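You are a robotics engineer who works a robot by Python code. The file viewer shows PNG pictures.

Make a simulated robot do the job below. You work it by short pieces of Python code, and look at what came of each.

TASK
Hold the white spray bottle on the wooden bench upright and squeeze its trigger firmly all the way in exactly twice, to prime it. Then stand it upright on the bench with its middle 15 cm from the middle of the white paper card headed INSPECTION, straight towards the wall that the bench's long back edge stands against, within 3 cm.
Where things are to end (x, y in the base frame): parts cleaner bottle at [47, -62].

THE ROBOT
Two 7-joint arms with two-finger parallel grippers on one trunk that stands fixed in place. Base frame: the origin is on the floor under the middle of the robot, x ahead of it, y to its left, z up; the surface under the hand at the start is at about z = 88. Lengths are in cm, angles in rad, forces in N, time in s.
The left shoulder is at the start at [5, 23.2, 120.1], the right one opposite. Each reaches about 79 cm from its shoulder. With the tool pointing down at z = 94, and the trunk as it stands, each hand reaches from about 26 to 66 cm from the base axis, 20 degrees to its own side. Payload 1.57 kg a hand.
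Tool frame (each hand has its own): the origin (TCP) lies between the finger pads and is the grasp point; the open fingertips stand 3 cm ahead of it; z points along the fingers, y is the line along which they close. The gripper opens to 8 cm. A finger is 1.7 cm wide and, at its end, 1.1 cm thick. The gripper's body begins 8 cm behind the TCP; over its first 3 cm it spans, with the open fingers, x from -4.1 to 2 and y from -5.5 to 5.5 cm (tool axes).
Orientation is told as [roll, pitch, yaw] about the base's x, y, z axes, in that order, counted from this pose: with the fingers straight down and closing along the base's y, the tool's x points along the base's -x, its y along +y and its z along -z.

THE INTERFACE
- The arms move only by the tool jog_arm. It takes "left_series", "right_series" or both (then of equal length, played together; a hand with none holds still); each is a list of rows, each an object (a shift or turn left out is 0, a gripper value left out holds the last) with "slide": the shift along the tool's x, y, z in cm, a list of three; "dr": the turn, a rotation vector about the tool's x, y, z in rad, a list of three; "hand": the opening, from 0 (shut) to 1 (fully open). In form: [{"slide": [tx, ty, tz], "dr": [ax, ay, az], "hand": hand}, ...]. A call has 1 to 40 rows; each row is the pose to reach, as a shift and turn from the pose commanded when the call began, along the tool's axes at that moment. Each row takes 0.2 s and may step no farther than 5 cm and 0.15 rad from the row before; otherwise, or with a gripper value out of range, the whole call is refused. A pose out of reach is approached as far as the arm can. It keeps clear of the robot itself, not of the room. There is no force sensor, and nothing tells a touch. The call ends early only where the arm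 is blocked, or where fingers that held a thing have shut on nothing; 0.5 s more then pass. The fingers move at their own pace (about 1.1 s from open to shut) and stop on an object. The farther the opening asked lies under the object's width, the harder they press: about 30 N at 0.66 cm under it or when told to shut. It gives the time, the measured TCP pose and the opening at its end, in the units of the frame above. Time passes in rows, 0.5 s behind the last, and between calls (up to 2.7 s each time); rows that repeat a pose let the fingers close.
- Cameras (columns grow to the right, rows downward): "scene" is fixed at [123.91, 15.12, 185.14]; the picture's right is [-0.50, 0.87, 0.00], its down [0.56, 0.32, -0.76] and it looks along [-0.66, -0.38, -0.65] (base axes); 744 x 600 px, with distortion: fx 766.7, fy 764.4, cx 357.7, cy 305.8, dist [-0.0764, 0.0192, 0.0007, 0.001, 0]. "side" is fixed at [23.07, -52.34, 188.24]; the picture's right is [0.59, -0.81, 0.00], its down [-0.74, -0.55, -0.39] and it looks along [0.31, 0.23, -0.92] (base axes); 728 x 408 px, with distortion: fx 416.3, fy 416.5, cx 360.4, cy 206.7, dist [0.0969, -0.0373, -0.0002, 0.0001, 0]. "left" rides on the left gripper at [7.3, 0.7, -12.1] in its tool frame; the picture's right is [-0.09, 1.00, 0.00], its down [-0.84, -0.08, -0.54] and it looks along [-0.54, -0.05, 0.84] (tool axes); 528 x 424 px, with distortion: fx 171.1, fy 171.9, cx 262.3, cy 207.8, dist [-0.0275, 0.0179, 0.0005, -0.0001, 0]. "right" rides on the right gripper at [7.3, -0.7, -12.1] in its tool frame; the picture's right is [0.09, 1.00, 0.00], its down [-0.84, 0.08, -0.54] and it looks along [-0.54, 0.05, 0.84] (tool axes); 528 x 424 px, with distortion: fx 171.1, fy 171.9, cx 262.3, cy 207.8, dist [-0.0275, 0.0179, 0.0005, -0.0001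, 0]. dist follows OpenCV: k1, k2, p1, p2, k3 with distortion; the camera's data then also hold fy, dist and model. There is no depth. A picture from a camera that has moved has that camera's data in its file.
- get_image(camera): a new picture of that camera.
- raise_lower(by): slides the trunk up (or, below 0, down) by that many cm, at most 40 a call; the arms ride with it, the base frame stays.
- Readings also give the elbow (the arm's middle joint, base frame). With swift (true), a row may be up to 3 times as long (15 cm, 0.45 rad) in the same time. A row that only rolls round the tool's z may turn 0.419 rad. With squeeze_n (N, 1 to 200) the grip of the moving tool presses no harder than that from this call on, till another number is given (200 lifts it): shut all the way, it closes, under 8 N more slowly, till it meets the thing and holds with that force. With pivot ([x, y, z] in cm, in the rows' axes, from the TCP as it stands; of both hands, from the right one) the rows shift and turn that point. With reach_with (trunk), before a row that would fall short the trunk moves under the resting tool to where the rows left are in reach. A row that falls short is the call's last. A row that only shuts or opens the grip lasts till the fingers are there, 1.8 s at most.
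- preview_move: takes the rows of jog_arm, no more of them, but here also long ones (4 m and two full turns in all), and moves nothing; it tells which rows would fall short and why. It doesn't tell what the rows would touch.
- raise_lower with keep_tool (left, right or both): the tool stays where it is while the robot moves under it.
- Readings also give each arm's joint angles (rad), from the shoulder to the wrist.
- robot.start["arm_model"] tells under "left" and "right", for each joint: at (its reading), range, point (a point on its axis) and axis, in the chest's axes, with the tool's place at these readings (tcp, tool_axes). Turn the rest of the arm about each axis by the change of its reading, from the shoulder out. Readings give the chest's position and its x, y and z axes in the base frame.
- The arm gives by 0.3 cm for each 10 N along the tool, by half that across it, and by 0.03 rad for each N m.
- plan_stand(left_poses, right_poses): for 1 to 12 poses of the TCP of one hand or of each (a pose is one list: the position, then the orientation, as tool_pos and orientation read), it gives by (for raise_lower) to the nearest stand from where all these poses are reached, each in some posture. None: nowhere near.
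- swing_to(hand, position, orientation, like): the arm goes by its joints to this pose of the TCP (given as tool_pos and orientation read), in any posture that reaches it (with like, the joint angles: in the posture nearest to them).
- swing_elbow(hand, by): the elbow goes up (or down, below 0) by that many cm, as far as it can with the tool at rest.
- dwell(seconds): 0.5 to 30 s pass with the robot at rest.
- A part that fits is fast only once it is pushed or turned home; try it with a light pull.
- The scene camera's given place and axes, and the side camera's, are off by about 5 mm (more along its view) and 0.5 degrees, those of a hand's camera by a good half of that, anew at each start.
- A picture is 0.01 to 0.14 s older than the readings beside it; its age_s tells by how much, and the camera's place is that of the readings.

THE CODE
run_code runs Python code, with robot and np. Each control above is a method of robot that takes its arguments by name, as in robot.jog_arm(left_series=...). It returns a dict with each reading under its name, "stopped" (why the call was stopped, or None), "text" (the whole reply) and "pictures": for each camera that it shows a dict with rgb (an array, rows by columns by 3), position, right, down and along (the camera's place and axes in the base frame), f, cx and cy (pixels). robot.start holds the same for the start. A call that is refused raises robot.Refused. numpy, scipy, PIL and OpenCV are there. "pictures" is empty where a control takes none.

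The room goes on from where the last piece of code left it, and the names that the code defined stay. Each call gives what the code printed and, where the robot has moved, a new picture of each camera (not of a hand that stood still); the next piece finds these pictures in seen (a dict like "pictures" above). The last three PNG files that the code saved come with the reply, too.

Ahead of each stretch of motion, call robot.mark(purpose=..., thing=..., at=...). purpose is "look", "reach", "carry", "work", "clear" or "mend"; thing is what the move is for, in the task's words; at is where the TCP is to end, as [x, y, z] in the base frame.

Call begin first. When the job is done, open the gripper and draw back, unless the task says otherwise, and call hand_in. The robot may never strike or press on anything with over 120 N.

Request:
begin()

```text
The code runs in /workdir/runs/start0.
time_s: 0.0
left_tool_pos: [40.97, -2.95, 116.02]
left_orientation: [0.001, 0.0, 0.002]
left_grip_width: 7.99
left_joint angles: [1.97, 0.084, -1.518, 1.36, -1.196, 1.731, -1.822]
left_elbow: [32.11, 23.74, 131.6]
right_tool_pos: [36.77, -43.25, 124.2]
right_orientation: [-0.001, -0.003, 0.0]
right_grip_width: 7.99
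right_joint angles: [2.019, -0.246, 1.274, 1.503, 1.127, 1.972, 1.726]
right_elbow: [31.21, -18.01, 133.27]
trunk travel left (down, up): [-37.0, 7.3]
chest position: [-0.0, -0.02, 120.23]
chest axes: [[1.0, 0.0, 0.0], [0.0, 1.0, 0.0], [0.0, 0.0, 1.0]]
at 0 s; pictures: scene, right, left, side
```

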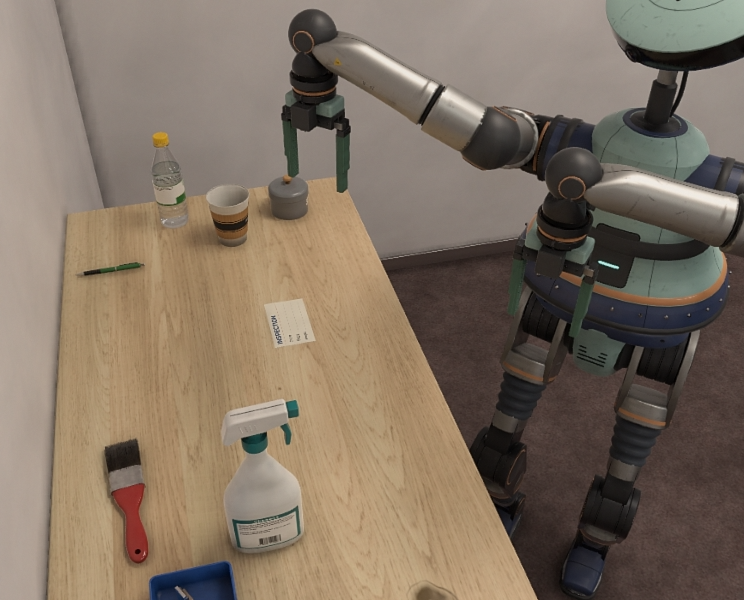

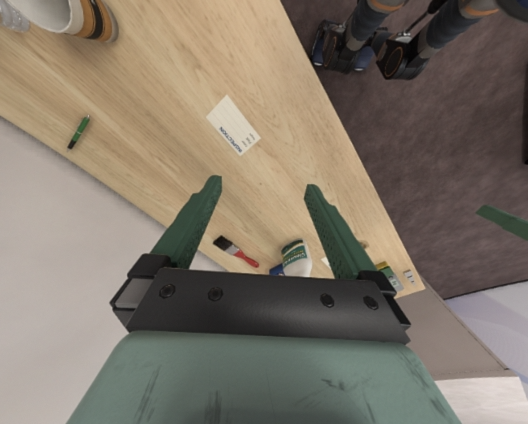

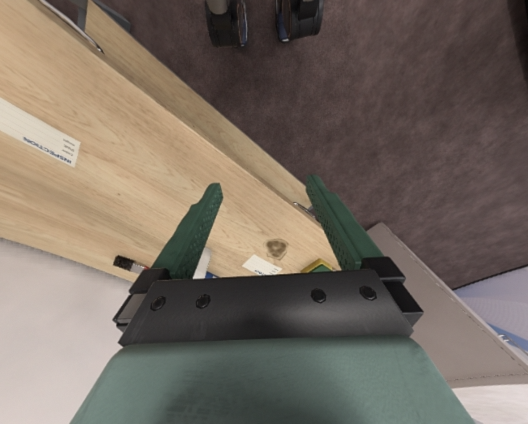

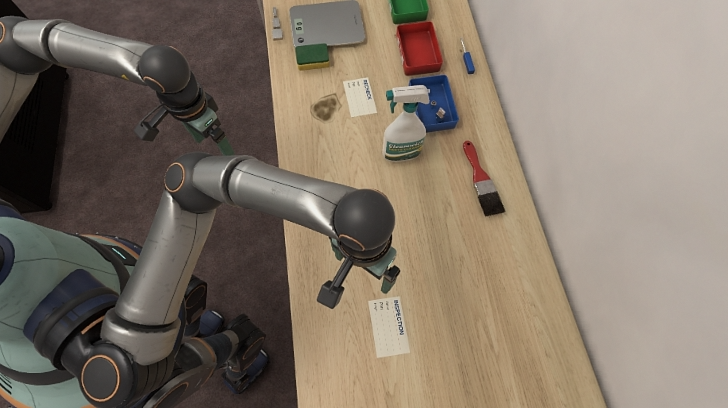

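```python
import numpy as np, cv2
from PIL import Image
S=robot.start
print(S.keys())
for k,v in S['pictures'].items():
    print(k,{a:b for a,b in v.items() if a!='rgb'})
print(S['arm_model'])
P0=S['pictures']
def crop(p,x0,y0,x1,y1,s,name):
    im=Image.fromarray(p['rgb']).crop((x0,y0,x1,y1)).resize((int((x1-x0)*s),int((y1-y0)*s)),Image.BICUBIC); im.save(name)
crop(P0['scene'],200,380,330,570,6,'a.png')
crop(P0['side'],360,70,460,180,9,'b.png')
crop(P0['right'],190,200,370,300,6,'c.png')
```

```text
dict_keys(['stopped', 'text', 'time_s', 'left_tool_pos', 'left_orientation', 'left_grip_width', 'left_joint angles', 'left_elbow', 'right_tool_pos', 'right_orientation', 'right_grip_width', 'right_joint angles', 'right_elbow', 'trunk travel left (down, up)', 'chest position', 'chest axes', 'pictures', 'arm_model'])
scene {'position': array([123.91,  15.12, 185.14]), 'right': array([-0.4983,  0.867 ,  0.    ]), 'down': array([ 0.5644,  0.3244, -0.7591]), 'along': array([-0.6581, -0.3783, -0.651 ]), 'f': 766.7, 'cx': 357.7, 'cy': 305.8, 'fy': 764.4, 'dist': array([-0.0764,  0.0192,  0.0007,  0.001 ,  0.    ]), 'model': 'radial', 'age_s': 0.039}
right {'position': array([ 29.45, -43.81, 136.48]), 'right': array([-0.0927,  0.9956, -0.0037]), 'down': array([0.836 , 0.0799, 0.543 ]), 'along': array([ 0.5409,  0.0472, -0.8397]), 'f': 171.1, 'cx': 262.3, 'cy': 207.8, 'fy': 171.9, 'dist': array([-0.0275,  0.0179,  0.0005, -0.0001,  0.    ]), 'model': 'radial', 'age_s': 0.027}
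left {'position': array([ 33.59,  -2.25, 128.22]), 'right': array([ 0.0901,  0.9959, -0.0018]), 'down': array([ 0.8367, -0.0748,  0.5425]), 'along': array([ 0.5401, -0.0504, -0.84  ]), 'f': 171.1, 'cx': 262.3, 'cy': 207.8, 'fy': 171.9, 'dist': array([-0.0275,  0.0179,  0.0005, -0.0001,  0.    ]), 'model': 'radial', 'age_s': 0.034}
side {'position': array([ 23.07, -52.34, 188.24]), 'right': array([ 0.5928, -0.8054,  0.    ]), 'down': array([-0.7433, -0.5471, -0.385 ]), 'along': array([ 0.3101,  0.2282, -0.9229]), 'f': 416.3, 'cx': 360.4, 'cy': 206.7, 'fy': 416.5, 'dist': array([ 0.0969, -0.0373, -0.0002,  0.0001,  0.    ]), 'model': 'radial', 'age_s': 0.035}
{'left': {'at': [1.96978, 0.08412, -1.51791, 1.35996, -1.19555, 1.73172, -1.82282], 'range': [[-1.15192, 2.96706], [-0.40143, 2.56563], [-2.56563, 2.56563], [0.03491, 2.51327], [-2.86234, 2.86234], [-2.00713, 2.00713], [-3.00197, 3.00197]], 'point': [[5.0, 16.77, 0.0], [5.0, 23.21, 0.0], [13.11, 23.95, 3.42], [32.15, 23.69, 11.56], [36.18, 15.56, 13.75], [40.98, -2.96, 16.86], [40.98, -2.96, 11.36]], 'axis': [[0.0, -1.0, 0.0], [-0.3885, 0.0, 0.9214], [-0.9182, -0.084, -0.3871], [0.3921, -0.0527, -0.9184], [-0.2476, 0.9555, -0.1606], [0.968, 0.2509, -0.0003], [0.0002, 0.0005, 1.0]], 'slides': [False, False, False, False, False, False, False], 'tcp': [40.98, -2.97, -4.14], 'tool_axes': [[-1.0, -0.0016, 0.0002], [-0.0016, 1.0, -0.0005], [-0.0002, -0.0005, -1.0]]}, 'right': {'at': [2.01935, -0.24644, 1.27461, 1.50203, 1.12836, 1.97152, 1.72648], 'range': [[-1.15192, 2.96706], [-0.40143, 2.56563], [-2.56563, 2.56563], [0.03491, 2.51327], [-2.86234, 2.86234], [-2.00713, 2.00713], [-3.00197, 3.00197]], 'point': [[5.0, -16.77, 0.0], [5.0, -23.21, 0.0], [12.72, -21.05, 3.72], [30.9, -17.88, 13.11], [33.94, -25.55, 17.48], [36.72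, -43.16, 25.08], [36.73, -43.17, 19.58]], 'axis': [[0.0, -1.0, 0.0], [0.4336, 0.0, -0.9011], [0.8739, 0.2439, 0.4205], [0.4789, -0.2831, -0.831], [0.1435, -0.9086, 0.3923], [0.9877, 0.1563, 0.0007], [0.001, -0.0022, -1.0]], 'slides': [False, False, False, False, False, False, False], 'tcp': [36.75, -43.21, 4.08], 'tool_axes': [[-1.0, -0.0011, -0.001], [-0.0011, 1.0, -0.0022], [0.001, -0.0022, -1.0]]}}
at 0 s; pictures: a.png, b.png, c.png
```

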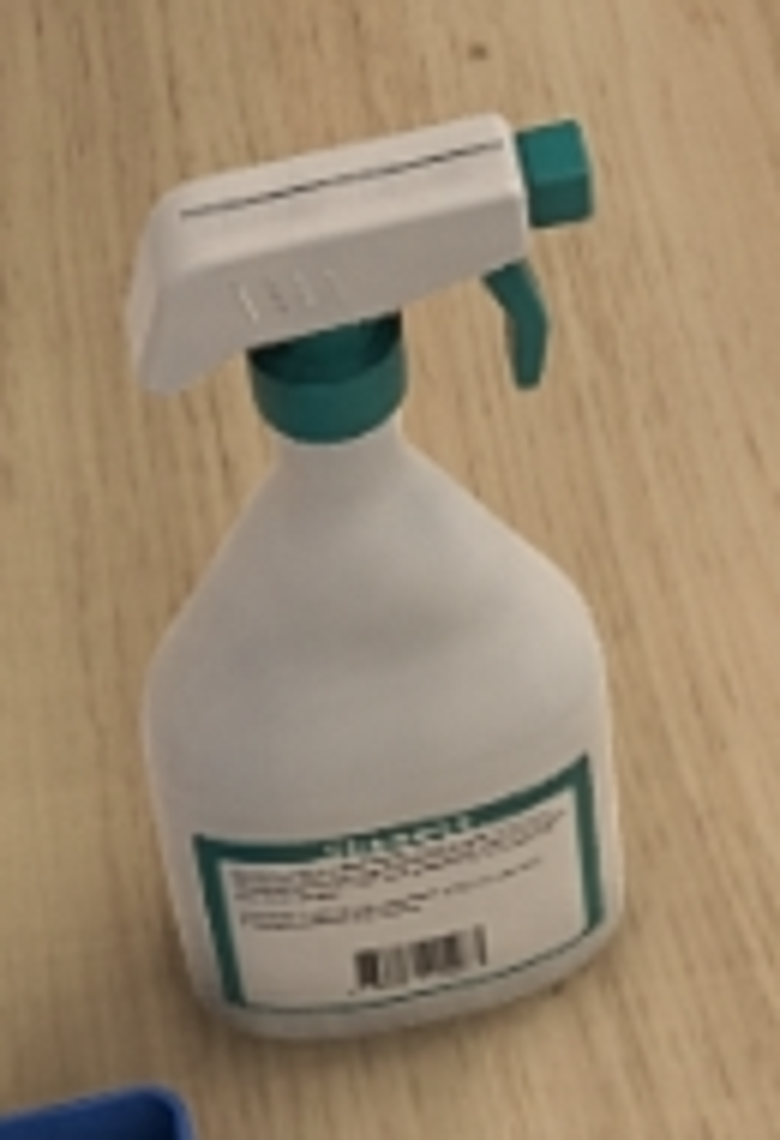

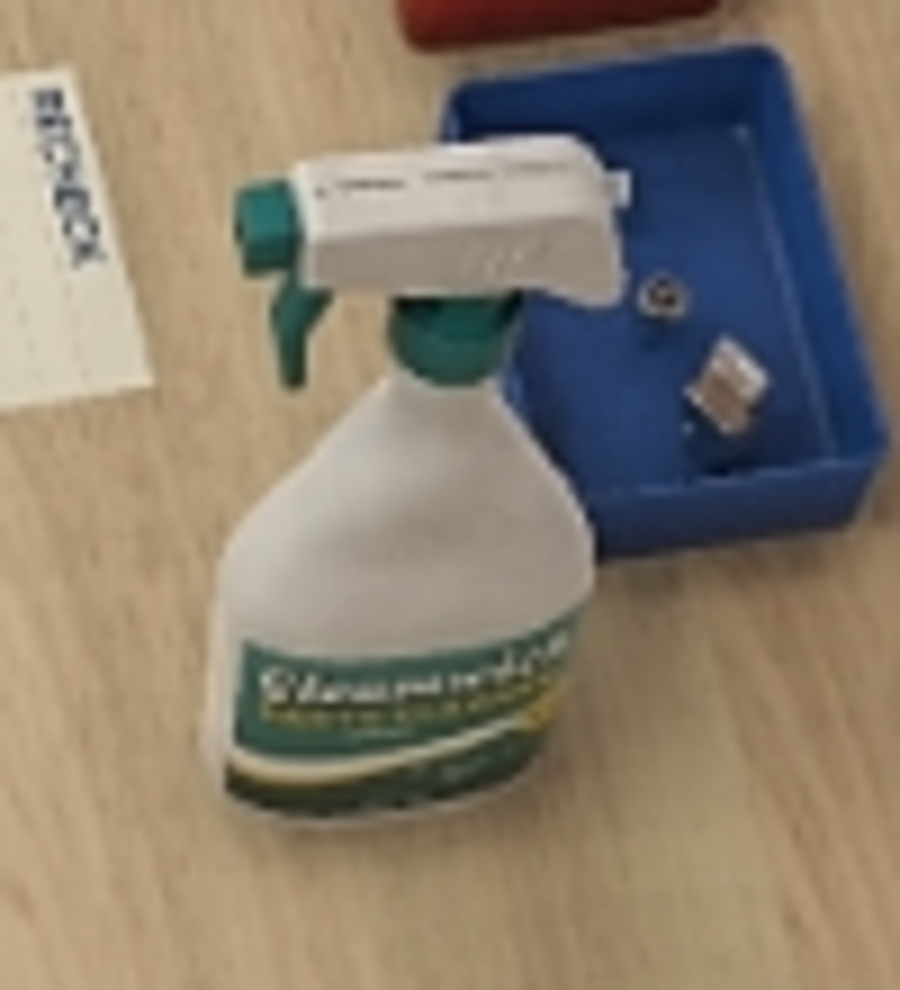

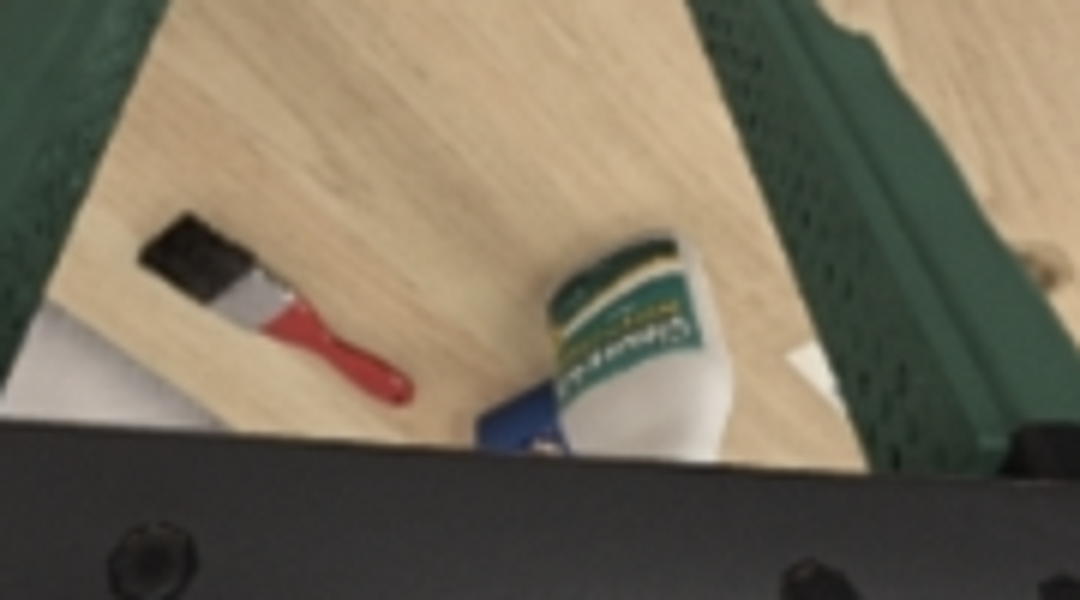

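```python
def Kd(p): return np.array([[p['f'],0,p['cx']],[0,p['fy'],p['cy']],[0,0,1.]]),np.array(p['dist'],float)
def Rm(p): return np.array([p['right'],p['down'],p['along']])
def ray(p,u,v):
    K,d=Kd(p); x=cv2.undistortPoints(np.array([[[u,v]]],float),K,d)[0,0]
    r=Rm(p).T@np.array([x[0],x[1],1]); return np.array(p['position'],float),r/np.linalg.norm(r)
def proj(p,X):
    K,d=Kd(p); X=np.atleast_2d(np.array(X,float)); Xc=(X-p['position'])@Rm(p).T
    return cv2.projectPoints(Xc,np.zeros(3),np.zeros(3),K,d)[0][:,0]
def onz(p,u,v,z):
    o,r=ray(p,u,v); return o+r*(z-o[2])/r[2]
def tri(obs):
    A=np.zeros((3,3));b=np.zeros(3);L=[]
    for p,u,v in obs:
        o,r=ray(p,u,v); M=np.eye(3)-np.outer(r,r);A+=M;b+=M@o;L.append((o,M))
    X=np.linalg.solve(A,b); return X.round(2),[round(float(np.linalg.norm(M@(X-o))),2) for o,M in L]
sc,sd,rt,lf=P0['scene'],P0['side'],P0['right'],P0['left']
a=lambda x,y:(sc,200+x/6-.5,380+y/6-.5)
b=lambda x,y:(sd,360+x/9-.5,70+y/9-.5)
print('trig tip',tri([a(528,385),b(293,385)]))
print('line front',tri([a(503,144),b(316,190)]))
print('line back',tri([a(180,214),b(570,165)]))
print('nozzle centre',tri([a(557,172),b(268,226)]))
print('collar ',tri([a(328,378),b(455,325)]))
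crop(sc,250,285,330,360,10,'a.png')
crop(sd,355,285,425,370,10,'b.png')
crop(rt,195,85,275,165,10,'c.png')
```

```text
trig tip (array([ 73.59, -24.25, 107.4 ]), [0.01, 0.01])
line front (array([ 73.6 , -24.26, 115.12]), [0.03, 0.03])
line back (array([ 78.12, -28.8 , 114.8 ]), [0.27, 0.27])
nozzle centre (array([ 72.86, -23.49, 113.97]), [0.04, 0.04])
collar  (array([ 76.54, -27.14, 108.98]), [0.09, 0.09])
at 0 s; pictures: a.png, b.png, c.png
```

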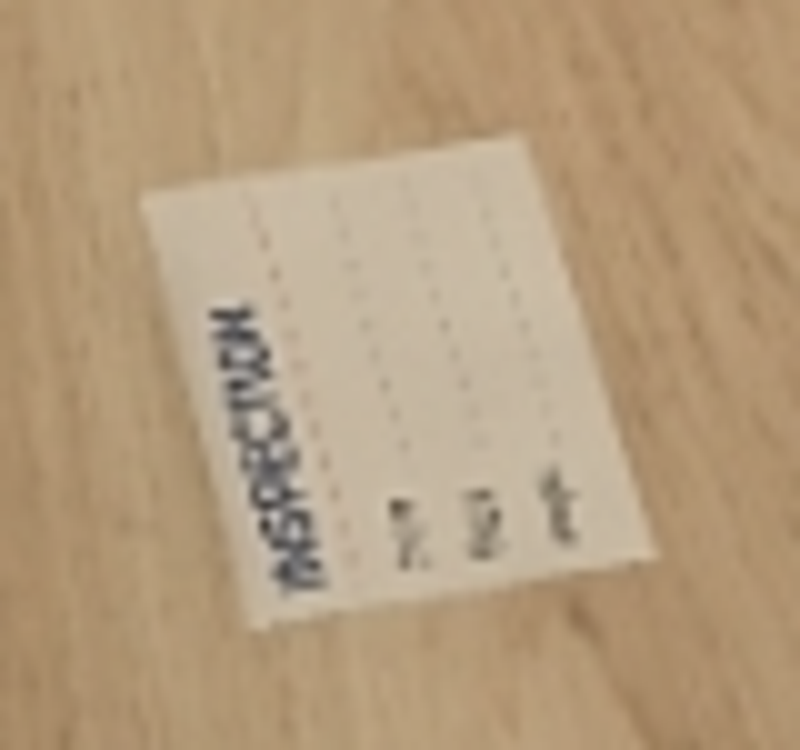

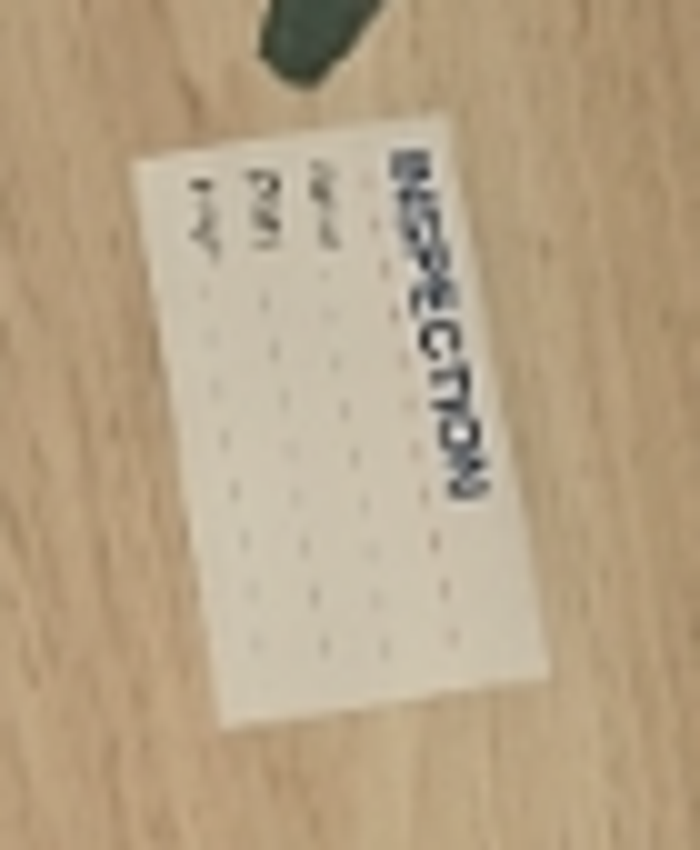

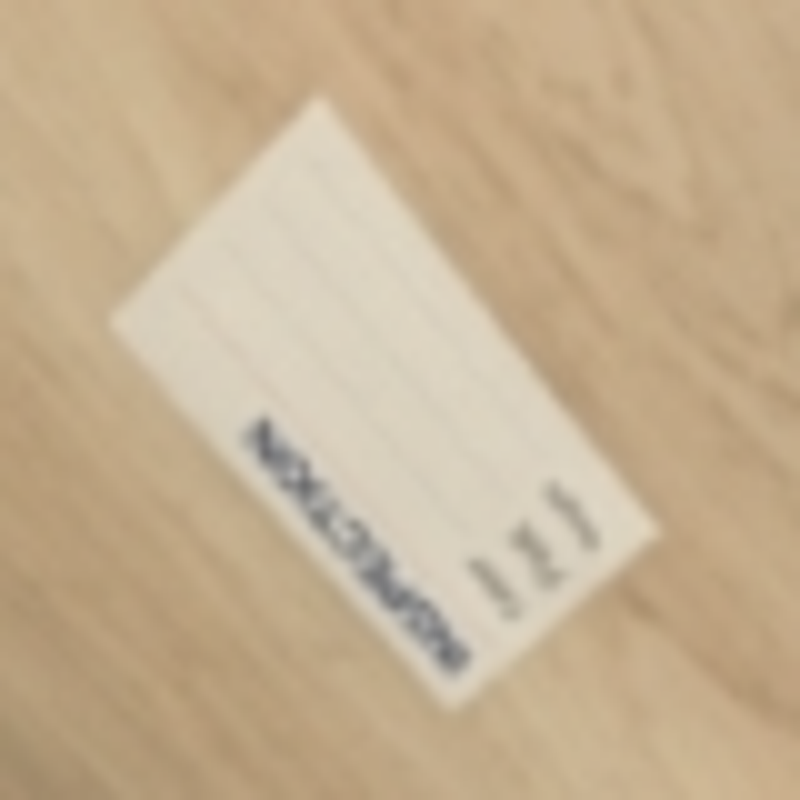

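```python
a=lambda x,y:(sc,250+x/10-.5,285+y/10-.5)
b=lambda x,y:(sd,355+x/10-.5,285+y/10-.5)
c=lambda x,y:(rt,195+x/10-.5,85+y/10-.5)
C=[]
for o in [[a(141,194),b(551,677),c(108,320)],[a(523,134),b(222,728),c(320,92)],[a(659,556),b(132,160),c(663,534)],[a(251,630),b(447,112),c(452,714)]]:
    print(tri(o),tri(o[:2])); C.append(tri(o)[0])
C=np.array(C);print(C.mean(0))
z=C.mean(0)[2]
print('back edge scene',[onz(sc,u,v,z).round(1) for u,v in[(68,214),(57,400),(48,595)]])
print('back edge side',[onz(sd,u,v,z).round(1) for u,v in[(468,2),(535,200),(606,405)]])
print('front edge scene',[onz(sc,u,v,z).round(1) for u,v in[(381,260),(538,598)]])
print('front edge side',[onz(sd,u,v,z).round(1) for u,v in[(263,2),(298,405)]])
for n,(u,v) in dict(pen0=(78,275),pen1=(144,264),cup=(232,238),wbottle=(174,222),pot=(289,210),brush0=(120,443),brush1=(138,560),tray0=(150,580),tray1=(231,563)).items(): print(n,onz(sc,u,v,z).round(1))
# top-down ortho
def ortho(p,z,x0=10,x1=120,y0=-100,y1=30,s=8):
    xs=np.arange(x1,x0,-1/s);ys=np.arange(y1,y0,-1/s)
    X,Y=np.meshgrid(xs,ys,indexing='ij');Pp=np.stack([X,Y,np.full_like(X,z)],-1).reshape(-1,3)
    uv=proj(p,Pp).reshape(X.shape+(2,)).astype(np.float32)
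    return cv2.remap(p['rgb'],uv[...,0],uv[...,1],cv2.INTER_CUBIC)
Image.fromarray(ortho(sc,z)).save('a.png');Image.fromarray(ortho(sd,z)).save('b.png')
```

```text
(array([ 34.67, -57.59,  88.32]), [0.23, 0.07, 0.29]) (array([ 34.65, -57.45,  88.25]), [0.08, 0.08])
(array([ 29.38, -52.23,  88.19]), [0.28, 0.06, 0.29]) (array([ 29.35, -52.08,  88.16]), [0.14, 0.14])
(array([ 38.38, -43.31,  88.23]), [0.22, 0.07, 0.29]) (array([ 38.28, -43.2 ,  88.17]), [0.08, 0.08])
(array([ 43.72, -48.74,  88.24]), [0.22, 0.11, 0.33]) (array([ 43.66, -48.6 ,  88.17]), [0.05, 0.05])
[ 36.5375 -50.4675  88.245 ]
back edge scene [array([  30.9, -114.9,   88.2]), array([ 73.3, -73.6,  88.2]), array([100. , -47.6,  88.2])]
back edge side [array([133.5, -13.4,  88.2]), array([ 84.9, -62.8,  88.2]), array([ 50.9, -95.9,  88.2])]
front edge scene [array([ 10.8, -44.3,  88.2]), array([66.7, 10.4, 88.2])]
front edge side [array([95. , 39. , 88.2]), array([ 11.9, -44.1,  88.2])]
pen0 [ 46.2 -96.1  88.2]
pen1 [ 36.5 -86.6  88.2]
cup [ 19.9 -76.2  88.2]
wbottle [ 21.4 -91.3  88.2]
pot [  4.6 -71.5  88.2]
brush0 [ 74.8 -57.5  88.2]
brush1 [ 89.4 -40.6  88.2]
tray0 [ 91.  -37.   88.2]
tray1 [ 83.1 -28.9  88.2]
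at 0 s; pictures: a.png, b.png
```

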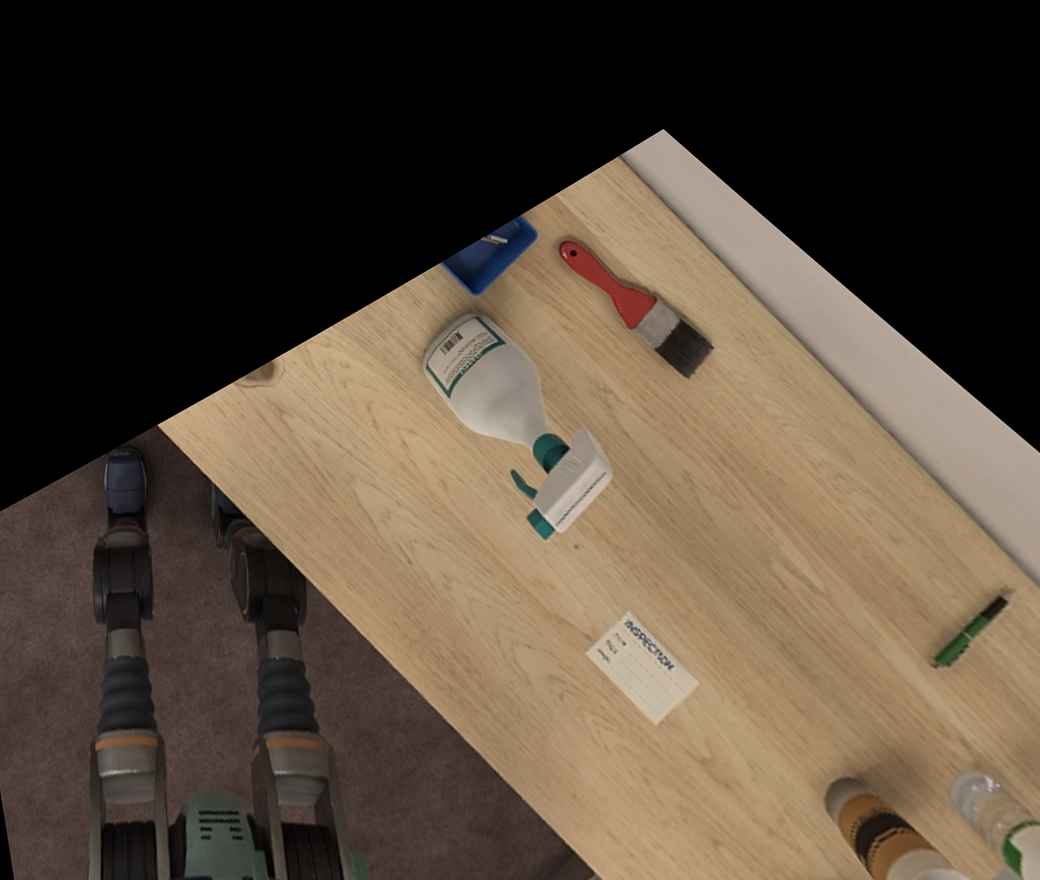

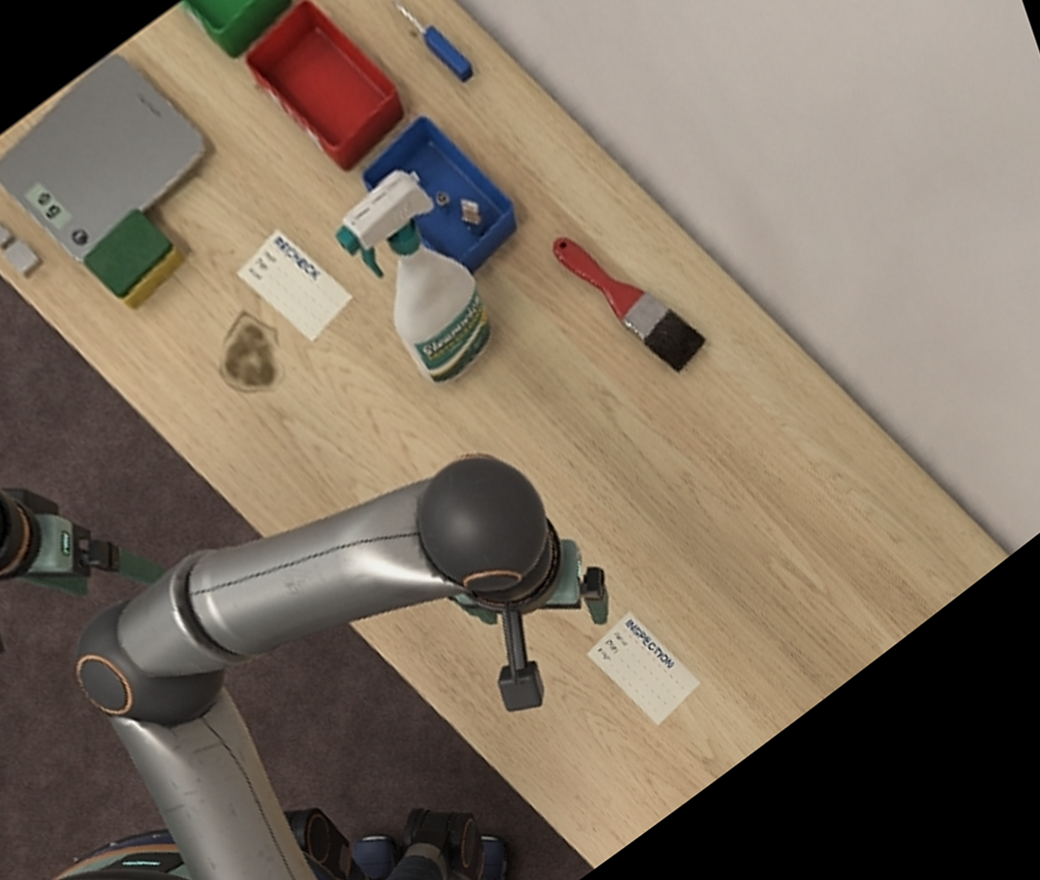

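```python
ZB=88.2
N0=np.array([76.5,-27.15]); nd=np.array([-0.707,0.707])
def profile(p,N,nd,u0=-8,u1=9,z0=86,z1=118,s=32,off=0):
    us=np.arange(u0,u1,1/s);zs=np.arange(z1,z0,-1/s)
    Z,U=np.meshgrid(zs,us,indexing='ij')
    t=np.array([-nd[1],nd[0]])
    Pp=np.stack([N[0]+U*nd[0]+off*t[0],N[1]+U*nd[1]+off*t[1],Z],-1).reshape(-1,3)
    uv=proj(p,Pp).reshape(Z.shape+(2,)).astype(np.float32)
    im=cv2.remap(p['rgb'],uv[...,0],uv[...,1],cv2.INTER_CUBIC).copy()
    ov=im.copy()
    for u in range(int(np.ceil(u0)),int(u1)+1):
        x=int((u-u0)*s);cv2.line(ov,(x,0),(x,im.shape[0]),(255,0,0) if u==0 else (0,0,0),1);cv2.putText(im,str(u),(x+2,12),0,0.4,(0,0,255),1)
    for z in range(int(np.ceil(z0)),int(z1)+1):
        y=int((z1-z)*s);cv2.line(ov,(0,y),(im.shape[1],y),(0,0,0),1);cv2.putText(im,str(z),(2,y-2),0,0.4,(0,0,255),1)
    return cv2.addWeighted(im,.78,ov,.22,0)
Image.fromarray(np.hstack([profile(sc,N0,nd),profile(sd,N0,nd)])).save('a.png')
Image.fromarray(profile(rt,N0,nd)).save('b.png')
Image.fromarray(np.hstack([ortho(p,ZB,66,86,-37,-17,22) for p in (sc,sd,rt)])).save('c.png')
```

```text
at 0 s; pictures: a.png, b.png, c.png
```

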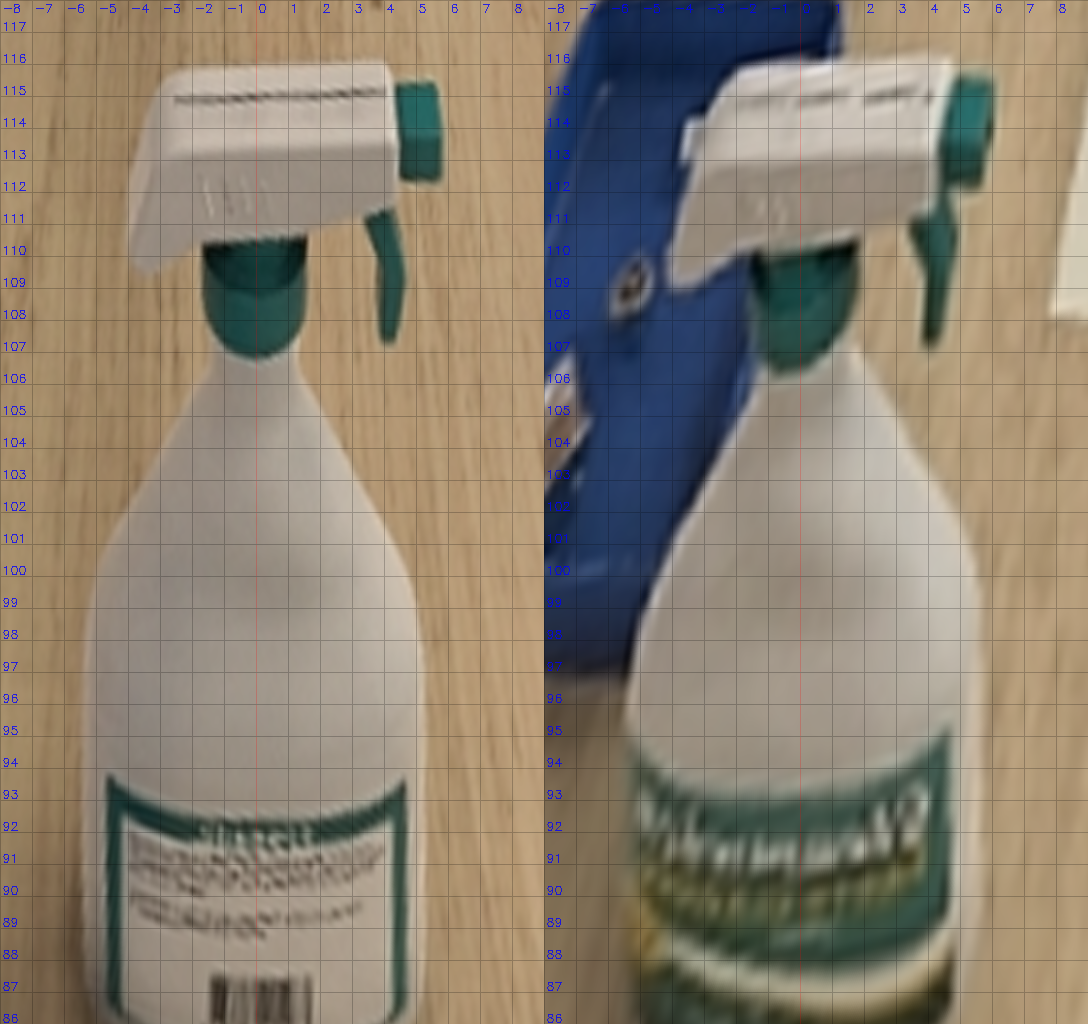

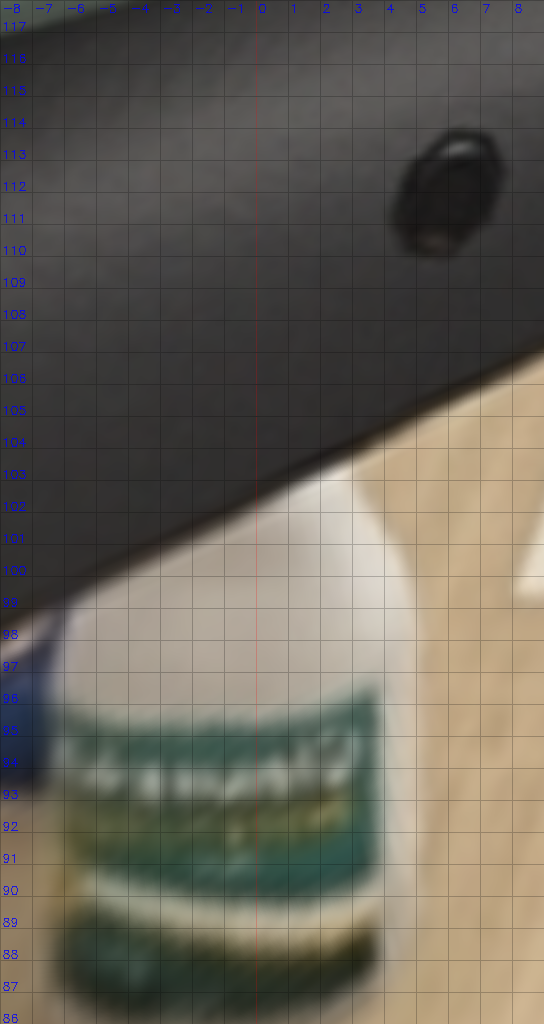

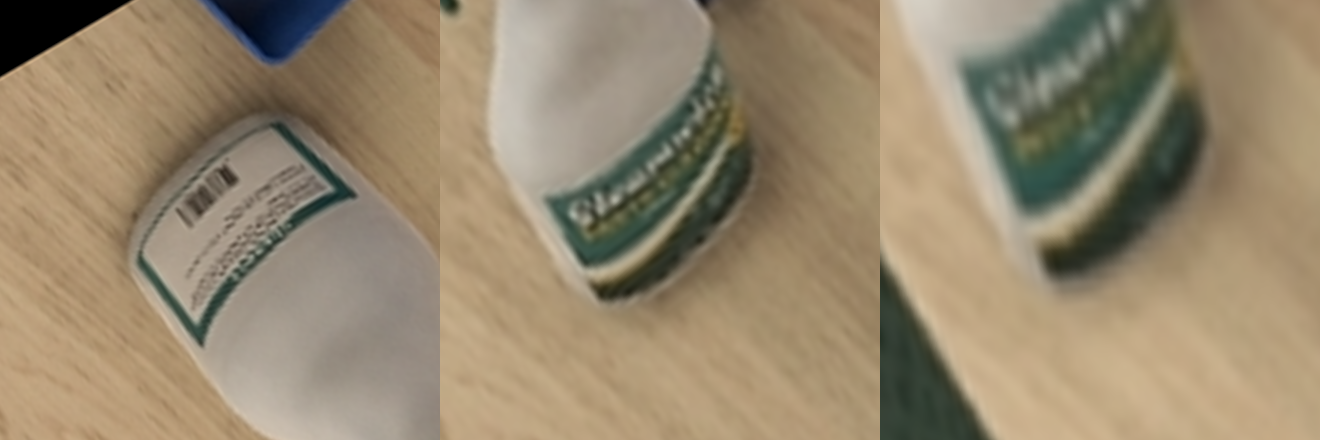

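```python
from scipy.spatial.transform import Rotation as Rot, Slerp
from scipy.optimize import least_squares
AM=S['arm_model']
def fk(h,q,cz=120.23):
    m=AM[h];R=np.eye(3);t=np.zeros(3);pts=[]
    for i in range(7):
        p=np.array(m['point'][i]);ax=np.array(m['axis'][i]);ax=ax/np.linalg.norm(ax)
        pts.append(R@p+t+[0,0,cz])
        Ri=Rot.from_rotvec(ax*(q[i]-m['at'][i])).as_matrix()
        t=t+R@(p-Ri@p);R=R@Ri
    return R@np.array(m['tcp'])+t+[0,0,cz],R@np.array(m['tool_axes']).T,np.array(pts)
R0=np.diag([-1.,1,-1])
def o2R(o): return Rot.from_euler('xyz',o).as_matrix()@R0
def R2o(R): return Rot.from_matrix(R@R0.T).as_euler('xyz')
def mkR(yaw,tilt,up,roll=0):
    y,t=np.radians([yaw,tilt]);z=np.array([np.cos(y)*np.cos(t),np.sin(y)*np.cos(t),-np.sin(t)])
    x=np.array([np.cos(y)*np.sin(t),np.sin(y)*np.sin(t),np.cos(t)])*(1 if up else -1)
    return np.stack([x,np.cross(z,x),z],1)@Rot.from_euler('z',roll,degrees=True).as_matrix()
def ik(h,P,R,q0,cz,w=0.02):
    rg=np.array(AM[h]['range'])
    def f(q):
        p,r,_=fk(h,q,cz);return np.r_[(p-P),30*Rot.from_matrix(r@R.T).as_rotvec(),w*(q-q0)]
    s=least_squares(f,np.clip(q0,rg[:,0]+1e-3,rg[:,1]-1e-3),bounds=(rg[:,0],rg[:,1]))
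    return s.x,np.linalg.norm(s.fun[:6])
qR=np.array(S['right_joint angles']);qL=np.array(S['left_joint angles'])
for e in [0.035,0.2,0.4,0.6,0.8]:
    q=qR.copy();q[3]=e;p,r,pts=fk('right',q);print(e,np.linalg.norm(pts[5]-pts[1]),np.linalg.norm(p-pts[5]))
for yaw in (-45,-40):
  for tilt in (5,12,20):
    for up in (0,1):
        R=mkR(yaw,tilt,up);P=np.r_[N0,96.7]-R[:,2]*1.0
        try: r=robot.plan_stand(right_poses=[list(P)+list(R2o(R))]);print(yaw,tilt,up,r['text'])
        except Exception as e: print(e)
```

```text
0.035 58.00736797044298 21.00008095304772
0.2 58.055916151869106 21.00008095304772
0.4 57.58561651336354 21.000080953047735
0.6 56.540098324023305 21.000080953047707
0.8 54.92981704189754 21.000080953047725
-45 5 0 by: None
-45 5 1 by: None
-45 12 0 by: None
-45 12 1 by: None
-45 20 0 by: None
-45 20 1 by: None
-40 5 0 by: None
-40 5 1 by: None
-40 12 0 by: None
-40 12 1 by: None
-40 20 0 by: None
-40 20 1 by: None
at 0 s; pictures: scene, side
```

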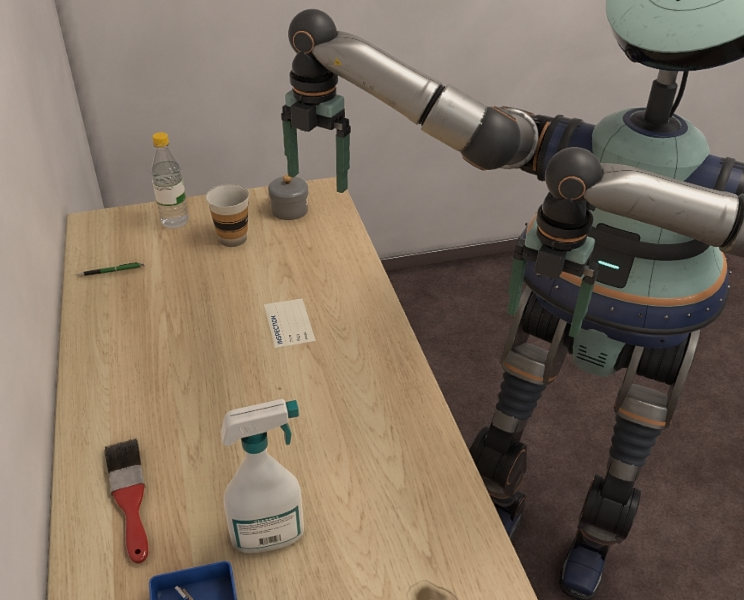

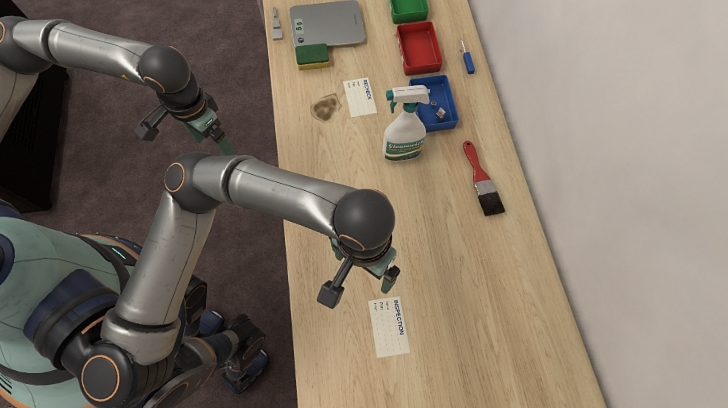

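```python
def ps(h,P,R):
    r=robot.plan_stand(**{h+'_poses':[[float(v) for v in list(P)+list(R2o(R))]]});return r.get('by',r['text'])
import time
t0=time.time()
for yaw,tilt,back,z in [(0,10,1,96.7),(-20,10,1,96.7),(-30,10,1,96.7),(-35,10,1,96.7),(-45,10,3,96.7),(-45,10,6,96.7),(-45,10,10,96.7),(-45,0,1,113),(-40,0,1,113)]:
    out=[]
    for up in (0,1):
        R=mkR(yaw,tilt,up);P=np.r_[N0,z]-R[:,2]*back;W=P-21*R[:,2]
        out.append(ps('right',P,R))
    print(yaw,tilt,back,z,'wrist d',np.linalg.norm(W[:2]-[5,-23.2]).round(1),out,round(time.time()-t0))
```

```text
0 10 1 96.7 wrist d 50.0 [-20.0, -20.0] 0
-20 10 1 96.7 wrist d 51.3 [-20.0, -20.0] 1
-30 10 1 96.7 wrist d 53.2 [-20.0, -20.0] 1
-35 10 1 96.7 wrist d 54.4 [-20.0, -20.0] 1
-45 10 3 96.7 wrist d 56.3 [None, None] 1
-45 10 6 96.7 wrist d 54.8 [-20.0, -20.0] 2
-45 10 10 96.7 wrist d 52.9 [-20.0, -20.0] 2
code6:10: UserWarning: Gimbal lock detected. Setting third angle to zero since it is not possible to uniquely determine all angles.
  out.append(ps('right',P,R))
-45 0 1 113 wrist d 57.1 [None, None] 2
-40 0 1 113 wrist d 55.6 [None, None] 3
at 0 s; pictures: scene, side
```

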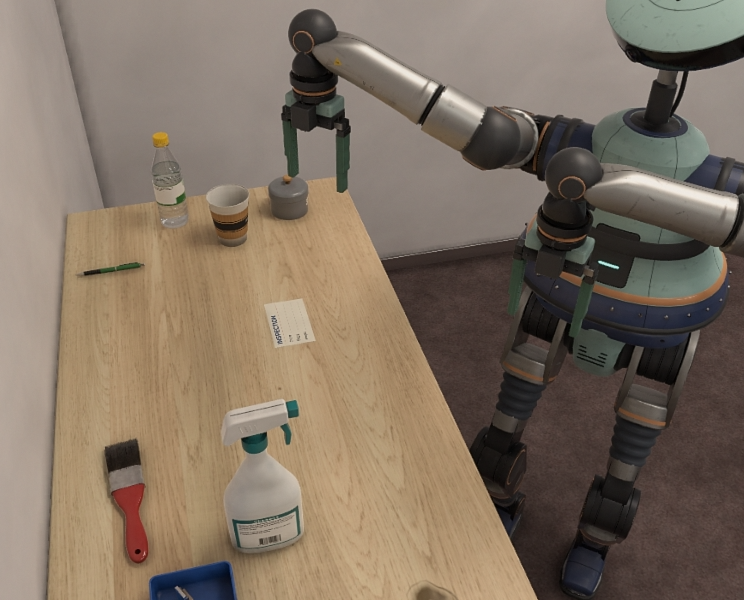

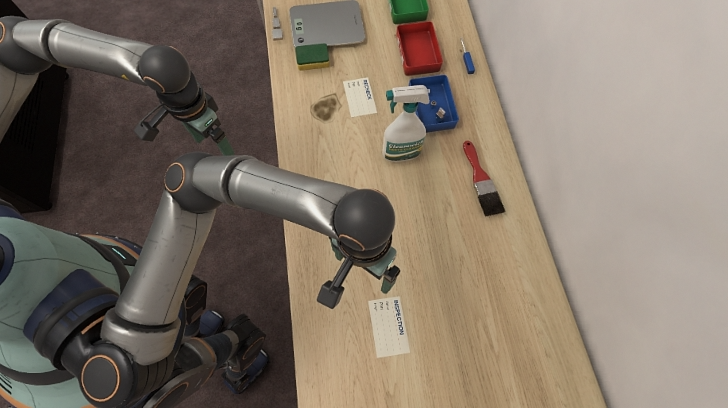

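```python
def pose(h,r): return np.array(r[h+'_tool_pos'],float),o2R(r[h+'_orientation'])
def rows_from(P0_,R0_,poses,hands=None):
    out=[]
    for i,(P,R) in enumerate(poses):
        d={'slide':[float(v) for v in R0_.T@(P-P0_)],'dr':[float(v) for v in Rot.from_matrix(R0_.T@R).as_rotvec()]}
        if hands is not None and hands[i] is not None: d['hand']=float(hands[i])
        out.append(d)
    return out
PR,RR=pose('right',S);PL,RL=pose('left',S)
for yaw,tilt,back in [(-35,10,1),(-40,10,1),(-42,10,1),(-45,10,1.5)]:
    R=mkR(yaw,tilt,0);P=np.r_[N0,116.7]-R[:,2]*back
    r=robot.preview_move(right_series=rows_from(PR,RR,[(PR,RR),(P-10*R[:,2],R),(P,R)]),left_series=rows_from(PL,RL,[(PL+[0,25,0],RL)]*3))
    print(yaw,tilt,back,r['text'])
print(r.keys())
```

```text
-35 10 1 right hand would fall short: row 2, 3 (row 2: joint 2, 3 at its end (1 is at the shoulder); short by 21.4 cm and 0.838 rad; another posture of the arm reaches the last pose; with reach_with the robot looks for a place from which the rows are in reach)
-40 10 1 right hand would fall short: row 2, 3 (row 2: joint 2, 3 at its end (1 is at the shoulder); short by 22.7 cm and 0.89 rad; another posture of the arm reaches the last pose; with reach_with the robot looks for a place from which the rows are in reach)
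-42 10 1 right hand would fall short: row 2, 3 (row 2: joint 2, 3 at its end (1 is at the shoulder); short by 23.4 cm and 0.908 rad; another posture of the arm reaches the last pose; with reach_with the robot looks for a place from which the rows are in reach)
-45 10 1.5 right hand would fall short: row 2, 3 (row 2: joint 2, 3 at its end (1 is at the shoulder); short by 24.2 cm and 0.942 rad; another posture of the arm reaches the last pose; with reach_with the robot looks for a place from which the rows are in reach)
dict_keys(['stopped', 'text', 'right hand would fall short', 'pictures'])
at 0 s; pictures: scene, side
```

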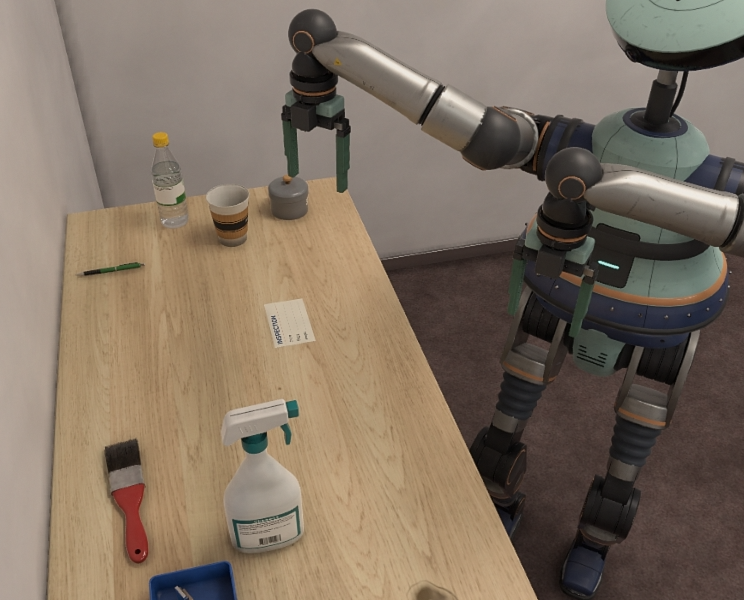

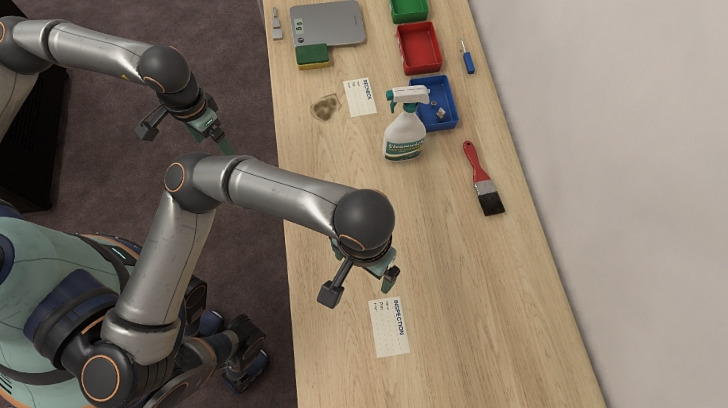

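```python
np.set_printoptions(precision=2,suppress=True,linewidth=160)
def iksw(h,P,R,cz,sw,seeds=12,q0=None):
    # swivel sw: 0 = elbow down, +90 = elbow outward
    sh=np.array([5,23.21*(1 if h=='left' else -1),cz]);W=P-21*R[:,2];d=(W-sh)/np.linalg.norm(W-sh)
    dn=np.array([0,0,-1.]);dn-=d*(dn@d);dn/=np.linalg.norm(dn);out=np.cross(d,dn)*(1 if h=='left' else -1)
    e=np.cos(np.radians(sw))*dn+np.sin(np.radians(sw))*out
    rg=np.array(AM[h]['range']);sol=[];rs=np.random.RandomState(0)
    def f(q):
        p,r,pts=fk(h,q,cz);v=pts[3]-sh;v-=d*(v@d);v/=np.linalg.norm(v)
        return np.r_[(p-P),30*Rot.from_matrix(r@R.T).as_rotvec(),10*(v-e)]
    for k in range(seeds):
        x0=q0 if (q0 is not None and k==0) else rs.uniform(rg[:,0],rg[:,1])
        s=least_squares(f,x0,bounds=(rg[:,0],rg[:,1]),max_nfev=40)
        if np.linalg.norm(s.fun)<0.2 and not any(np.abs(s.x-x).max()<0.1 for x in sol): sol.append(s.x)
    return sol
cz=106
for name,P,yaw,tilt in [('pre',np.array([69.3,-20.7,99.2]),-42,15),('grasp',np.array([75.8,-26.5,97]),-42,15),('work45',np.array([55,-15,102]),45,15),('work80',np.array([55,-15,102]),80,15),('place',np.array([46,-61,97]),-20,15)]:
    for sw in (30,60,90):
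        R=mkR(yaw,tilt,0)
        for q in iksw('right',P,R,cz,sw,8): print(name,sw,q,fk('right',q,cz)[2][3])
```

```text
pre 30 [ 1.09 -0.02 -0.61  1.08 -0.65 -1.48  1.08] [ 31.87 -21.34  93.94]
pre 60 [ 1.29  0.15 -1.08  1.08 -0.21 -1.6   1.33] [ 33.48 -25.87  98.74]
pre 90 [ 1.55  0.21 -1.58  1.08  0.25 -1.59  1.6 ] [ 34.2  -27.48 105.3 ]
grasp 30 [ 1.27 -0.04 -0.56  0.56 -0.65 -1.14  1.23] [ 33.57 -21.05  98.9 ]
grasp 60 [ 1.37  0.06 -1.07  0.56 -0.21 -1.2   1.38] [ 34.11 -23.22 101.14]
grasp 90 [ 1.51  0.09 -1.58  0.56  0.24 -1.2   1.53] [ 34.45 -23.99 104.19]
work45 30 [ 0.67  0.53 -0.18  1.93 -2.    1.13  2.94] [ 22.42 -37.72  87.1 ]
work45 30 [ 0.67  0.53 -0.18  1.93  1.15 -1.13 -0.21] [ 22.41 -37.72  87.1 ]
work45 60 [ 0.89  0.92 -0.64  1.93  1.33 -0.72 -0.03] [ 20.68 -45.86  95.4 ]
work45 90 [ 1.63  1.12 -1.59  1.94 -1.67  0.28 -3.  ] [ 19.73 -48.77 106.77]
work45 90 [ 1.62  1.12 -1.59  1.93  1.49 -0.29  0.12] [ 19.72 -48.78 106.75]
work80 30 [ 0.95  0.52 -0.28  1.34 -1.32  1.47  2.24] [ 27.19 -37.28  92.55]
work80 30 [ 0.95  0.52 -0.28  1.34  1.83 -1.47 -0.9 ] [ 27.19 -37.28  92.55]
work80 60 [ 1.16  0.79 -0.83  1.34 -0.87  1.18  2.08] [ 25.55 -43.05  98.55]
work80 60 [ 1.16  0.79 -0.83  1.34  2.27 -1.18 -1.06] [ 25.54 -43.05  98.55]
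work80 90 [ 1.61  0.9  -1.58  1.34 -0.31  0.99  1.77] [ 24.77 -45.11 106.73]
work80 90 [ 1.61  0.9  -1.58  1.34  2.83 -0.99 -1.37] [ 24.77 -45.11 106.73]
place 30 [-0.    0.74  0.75  1.85  0.76 -0.96 -0.04] [  6.41 -44.13  85.22]
place 60 [-0.46  1.05  0.78  1.85  0.78 -0.66  0.38] [  0.3  -49.4   93.22]
place 60 [ 2.69  2.1  -2.36  1.85 -2.36  0.66 -2.77] [  0.3  -49.4   93.22]
place 90 [ 1.77  1.87 -1.84  1.85  0.49 -0.4   1.06] [ -1.5  -51.94 104.15]
place 90 [ 1.77  1.87 -1.84  1.85 -2.65  0.4  -2.08] [ -1.5  -51.94 104.15]
at 0 s; pictures: none, as the robot has not moved
```

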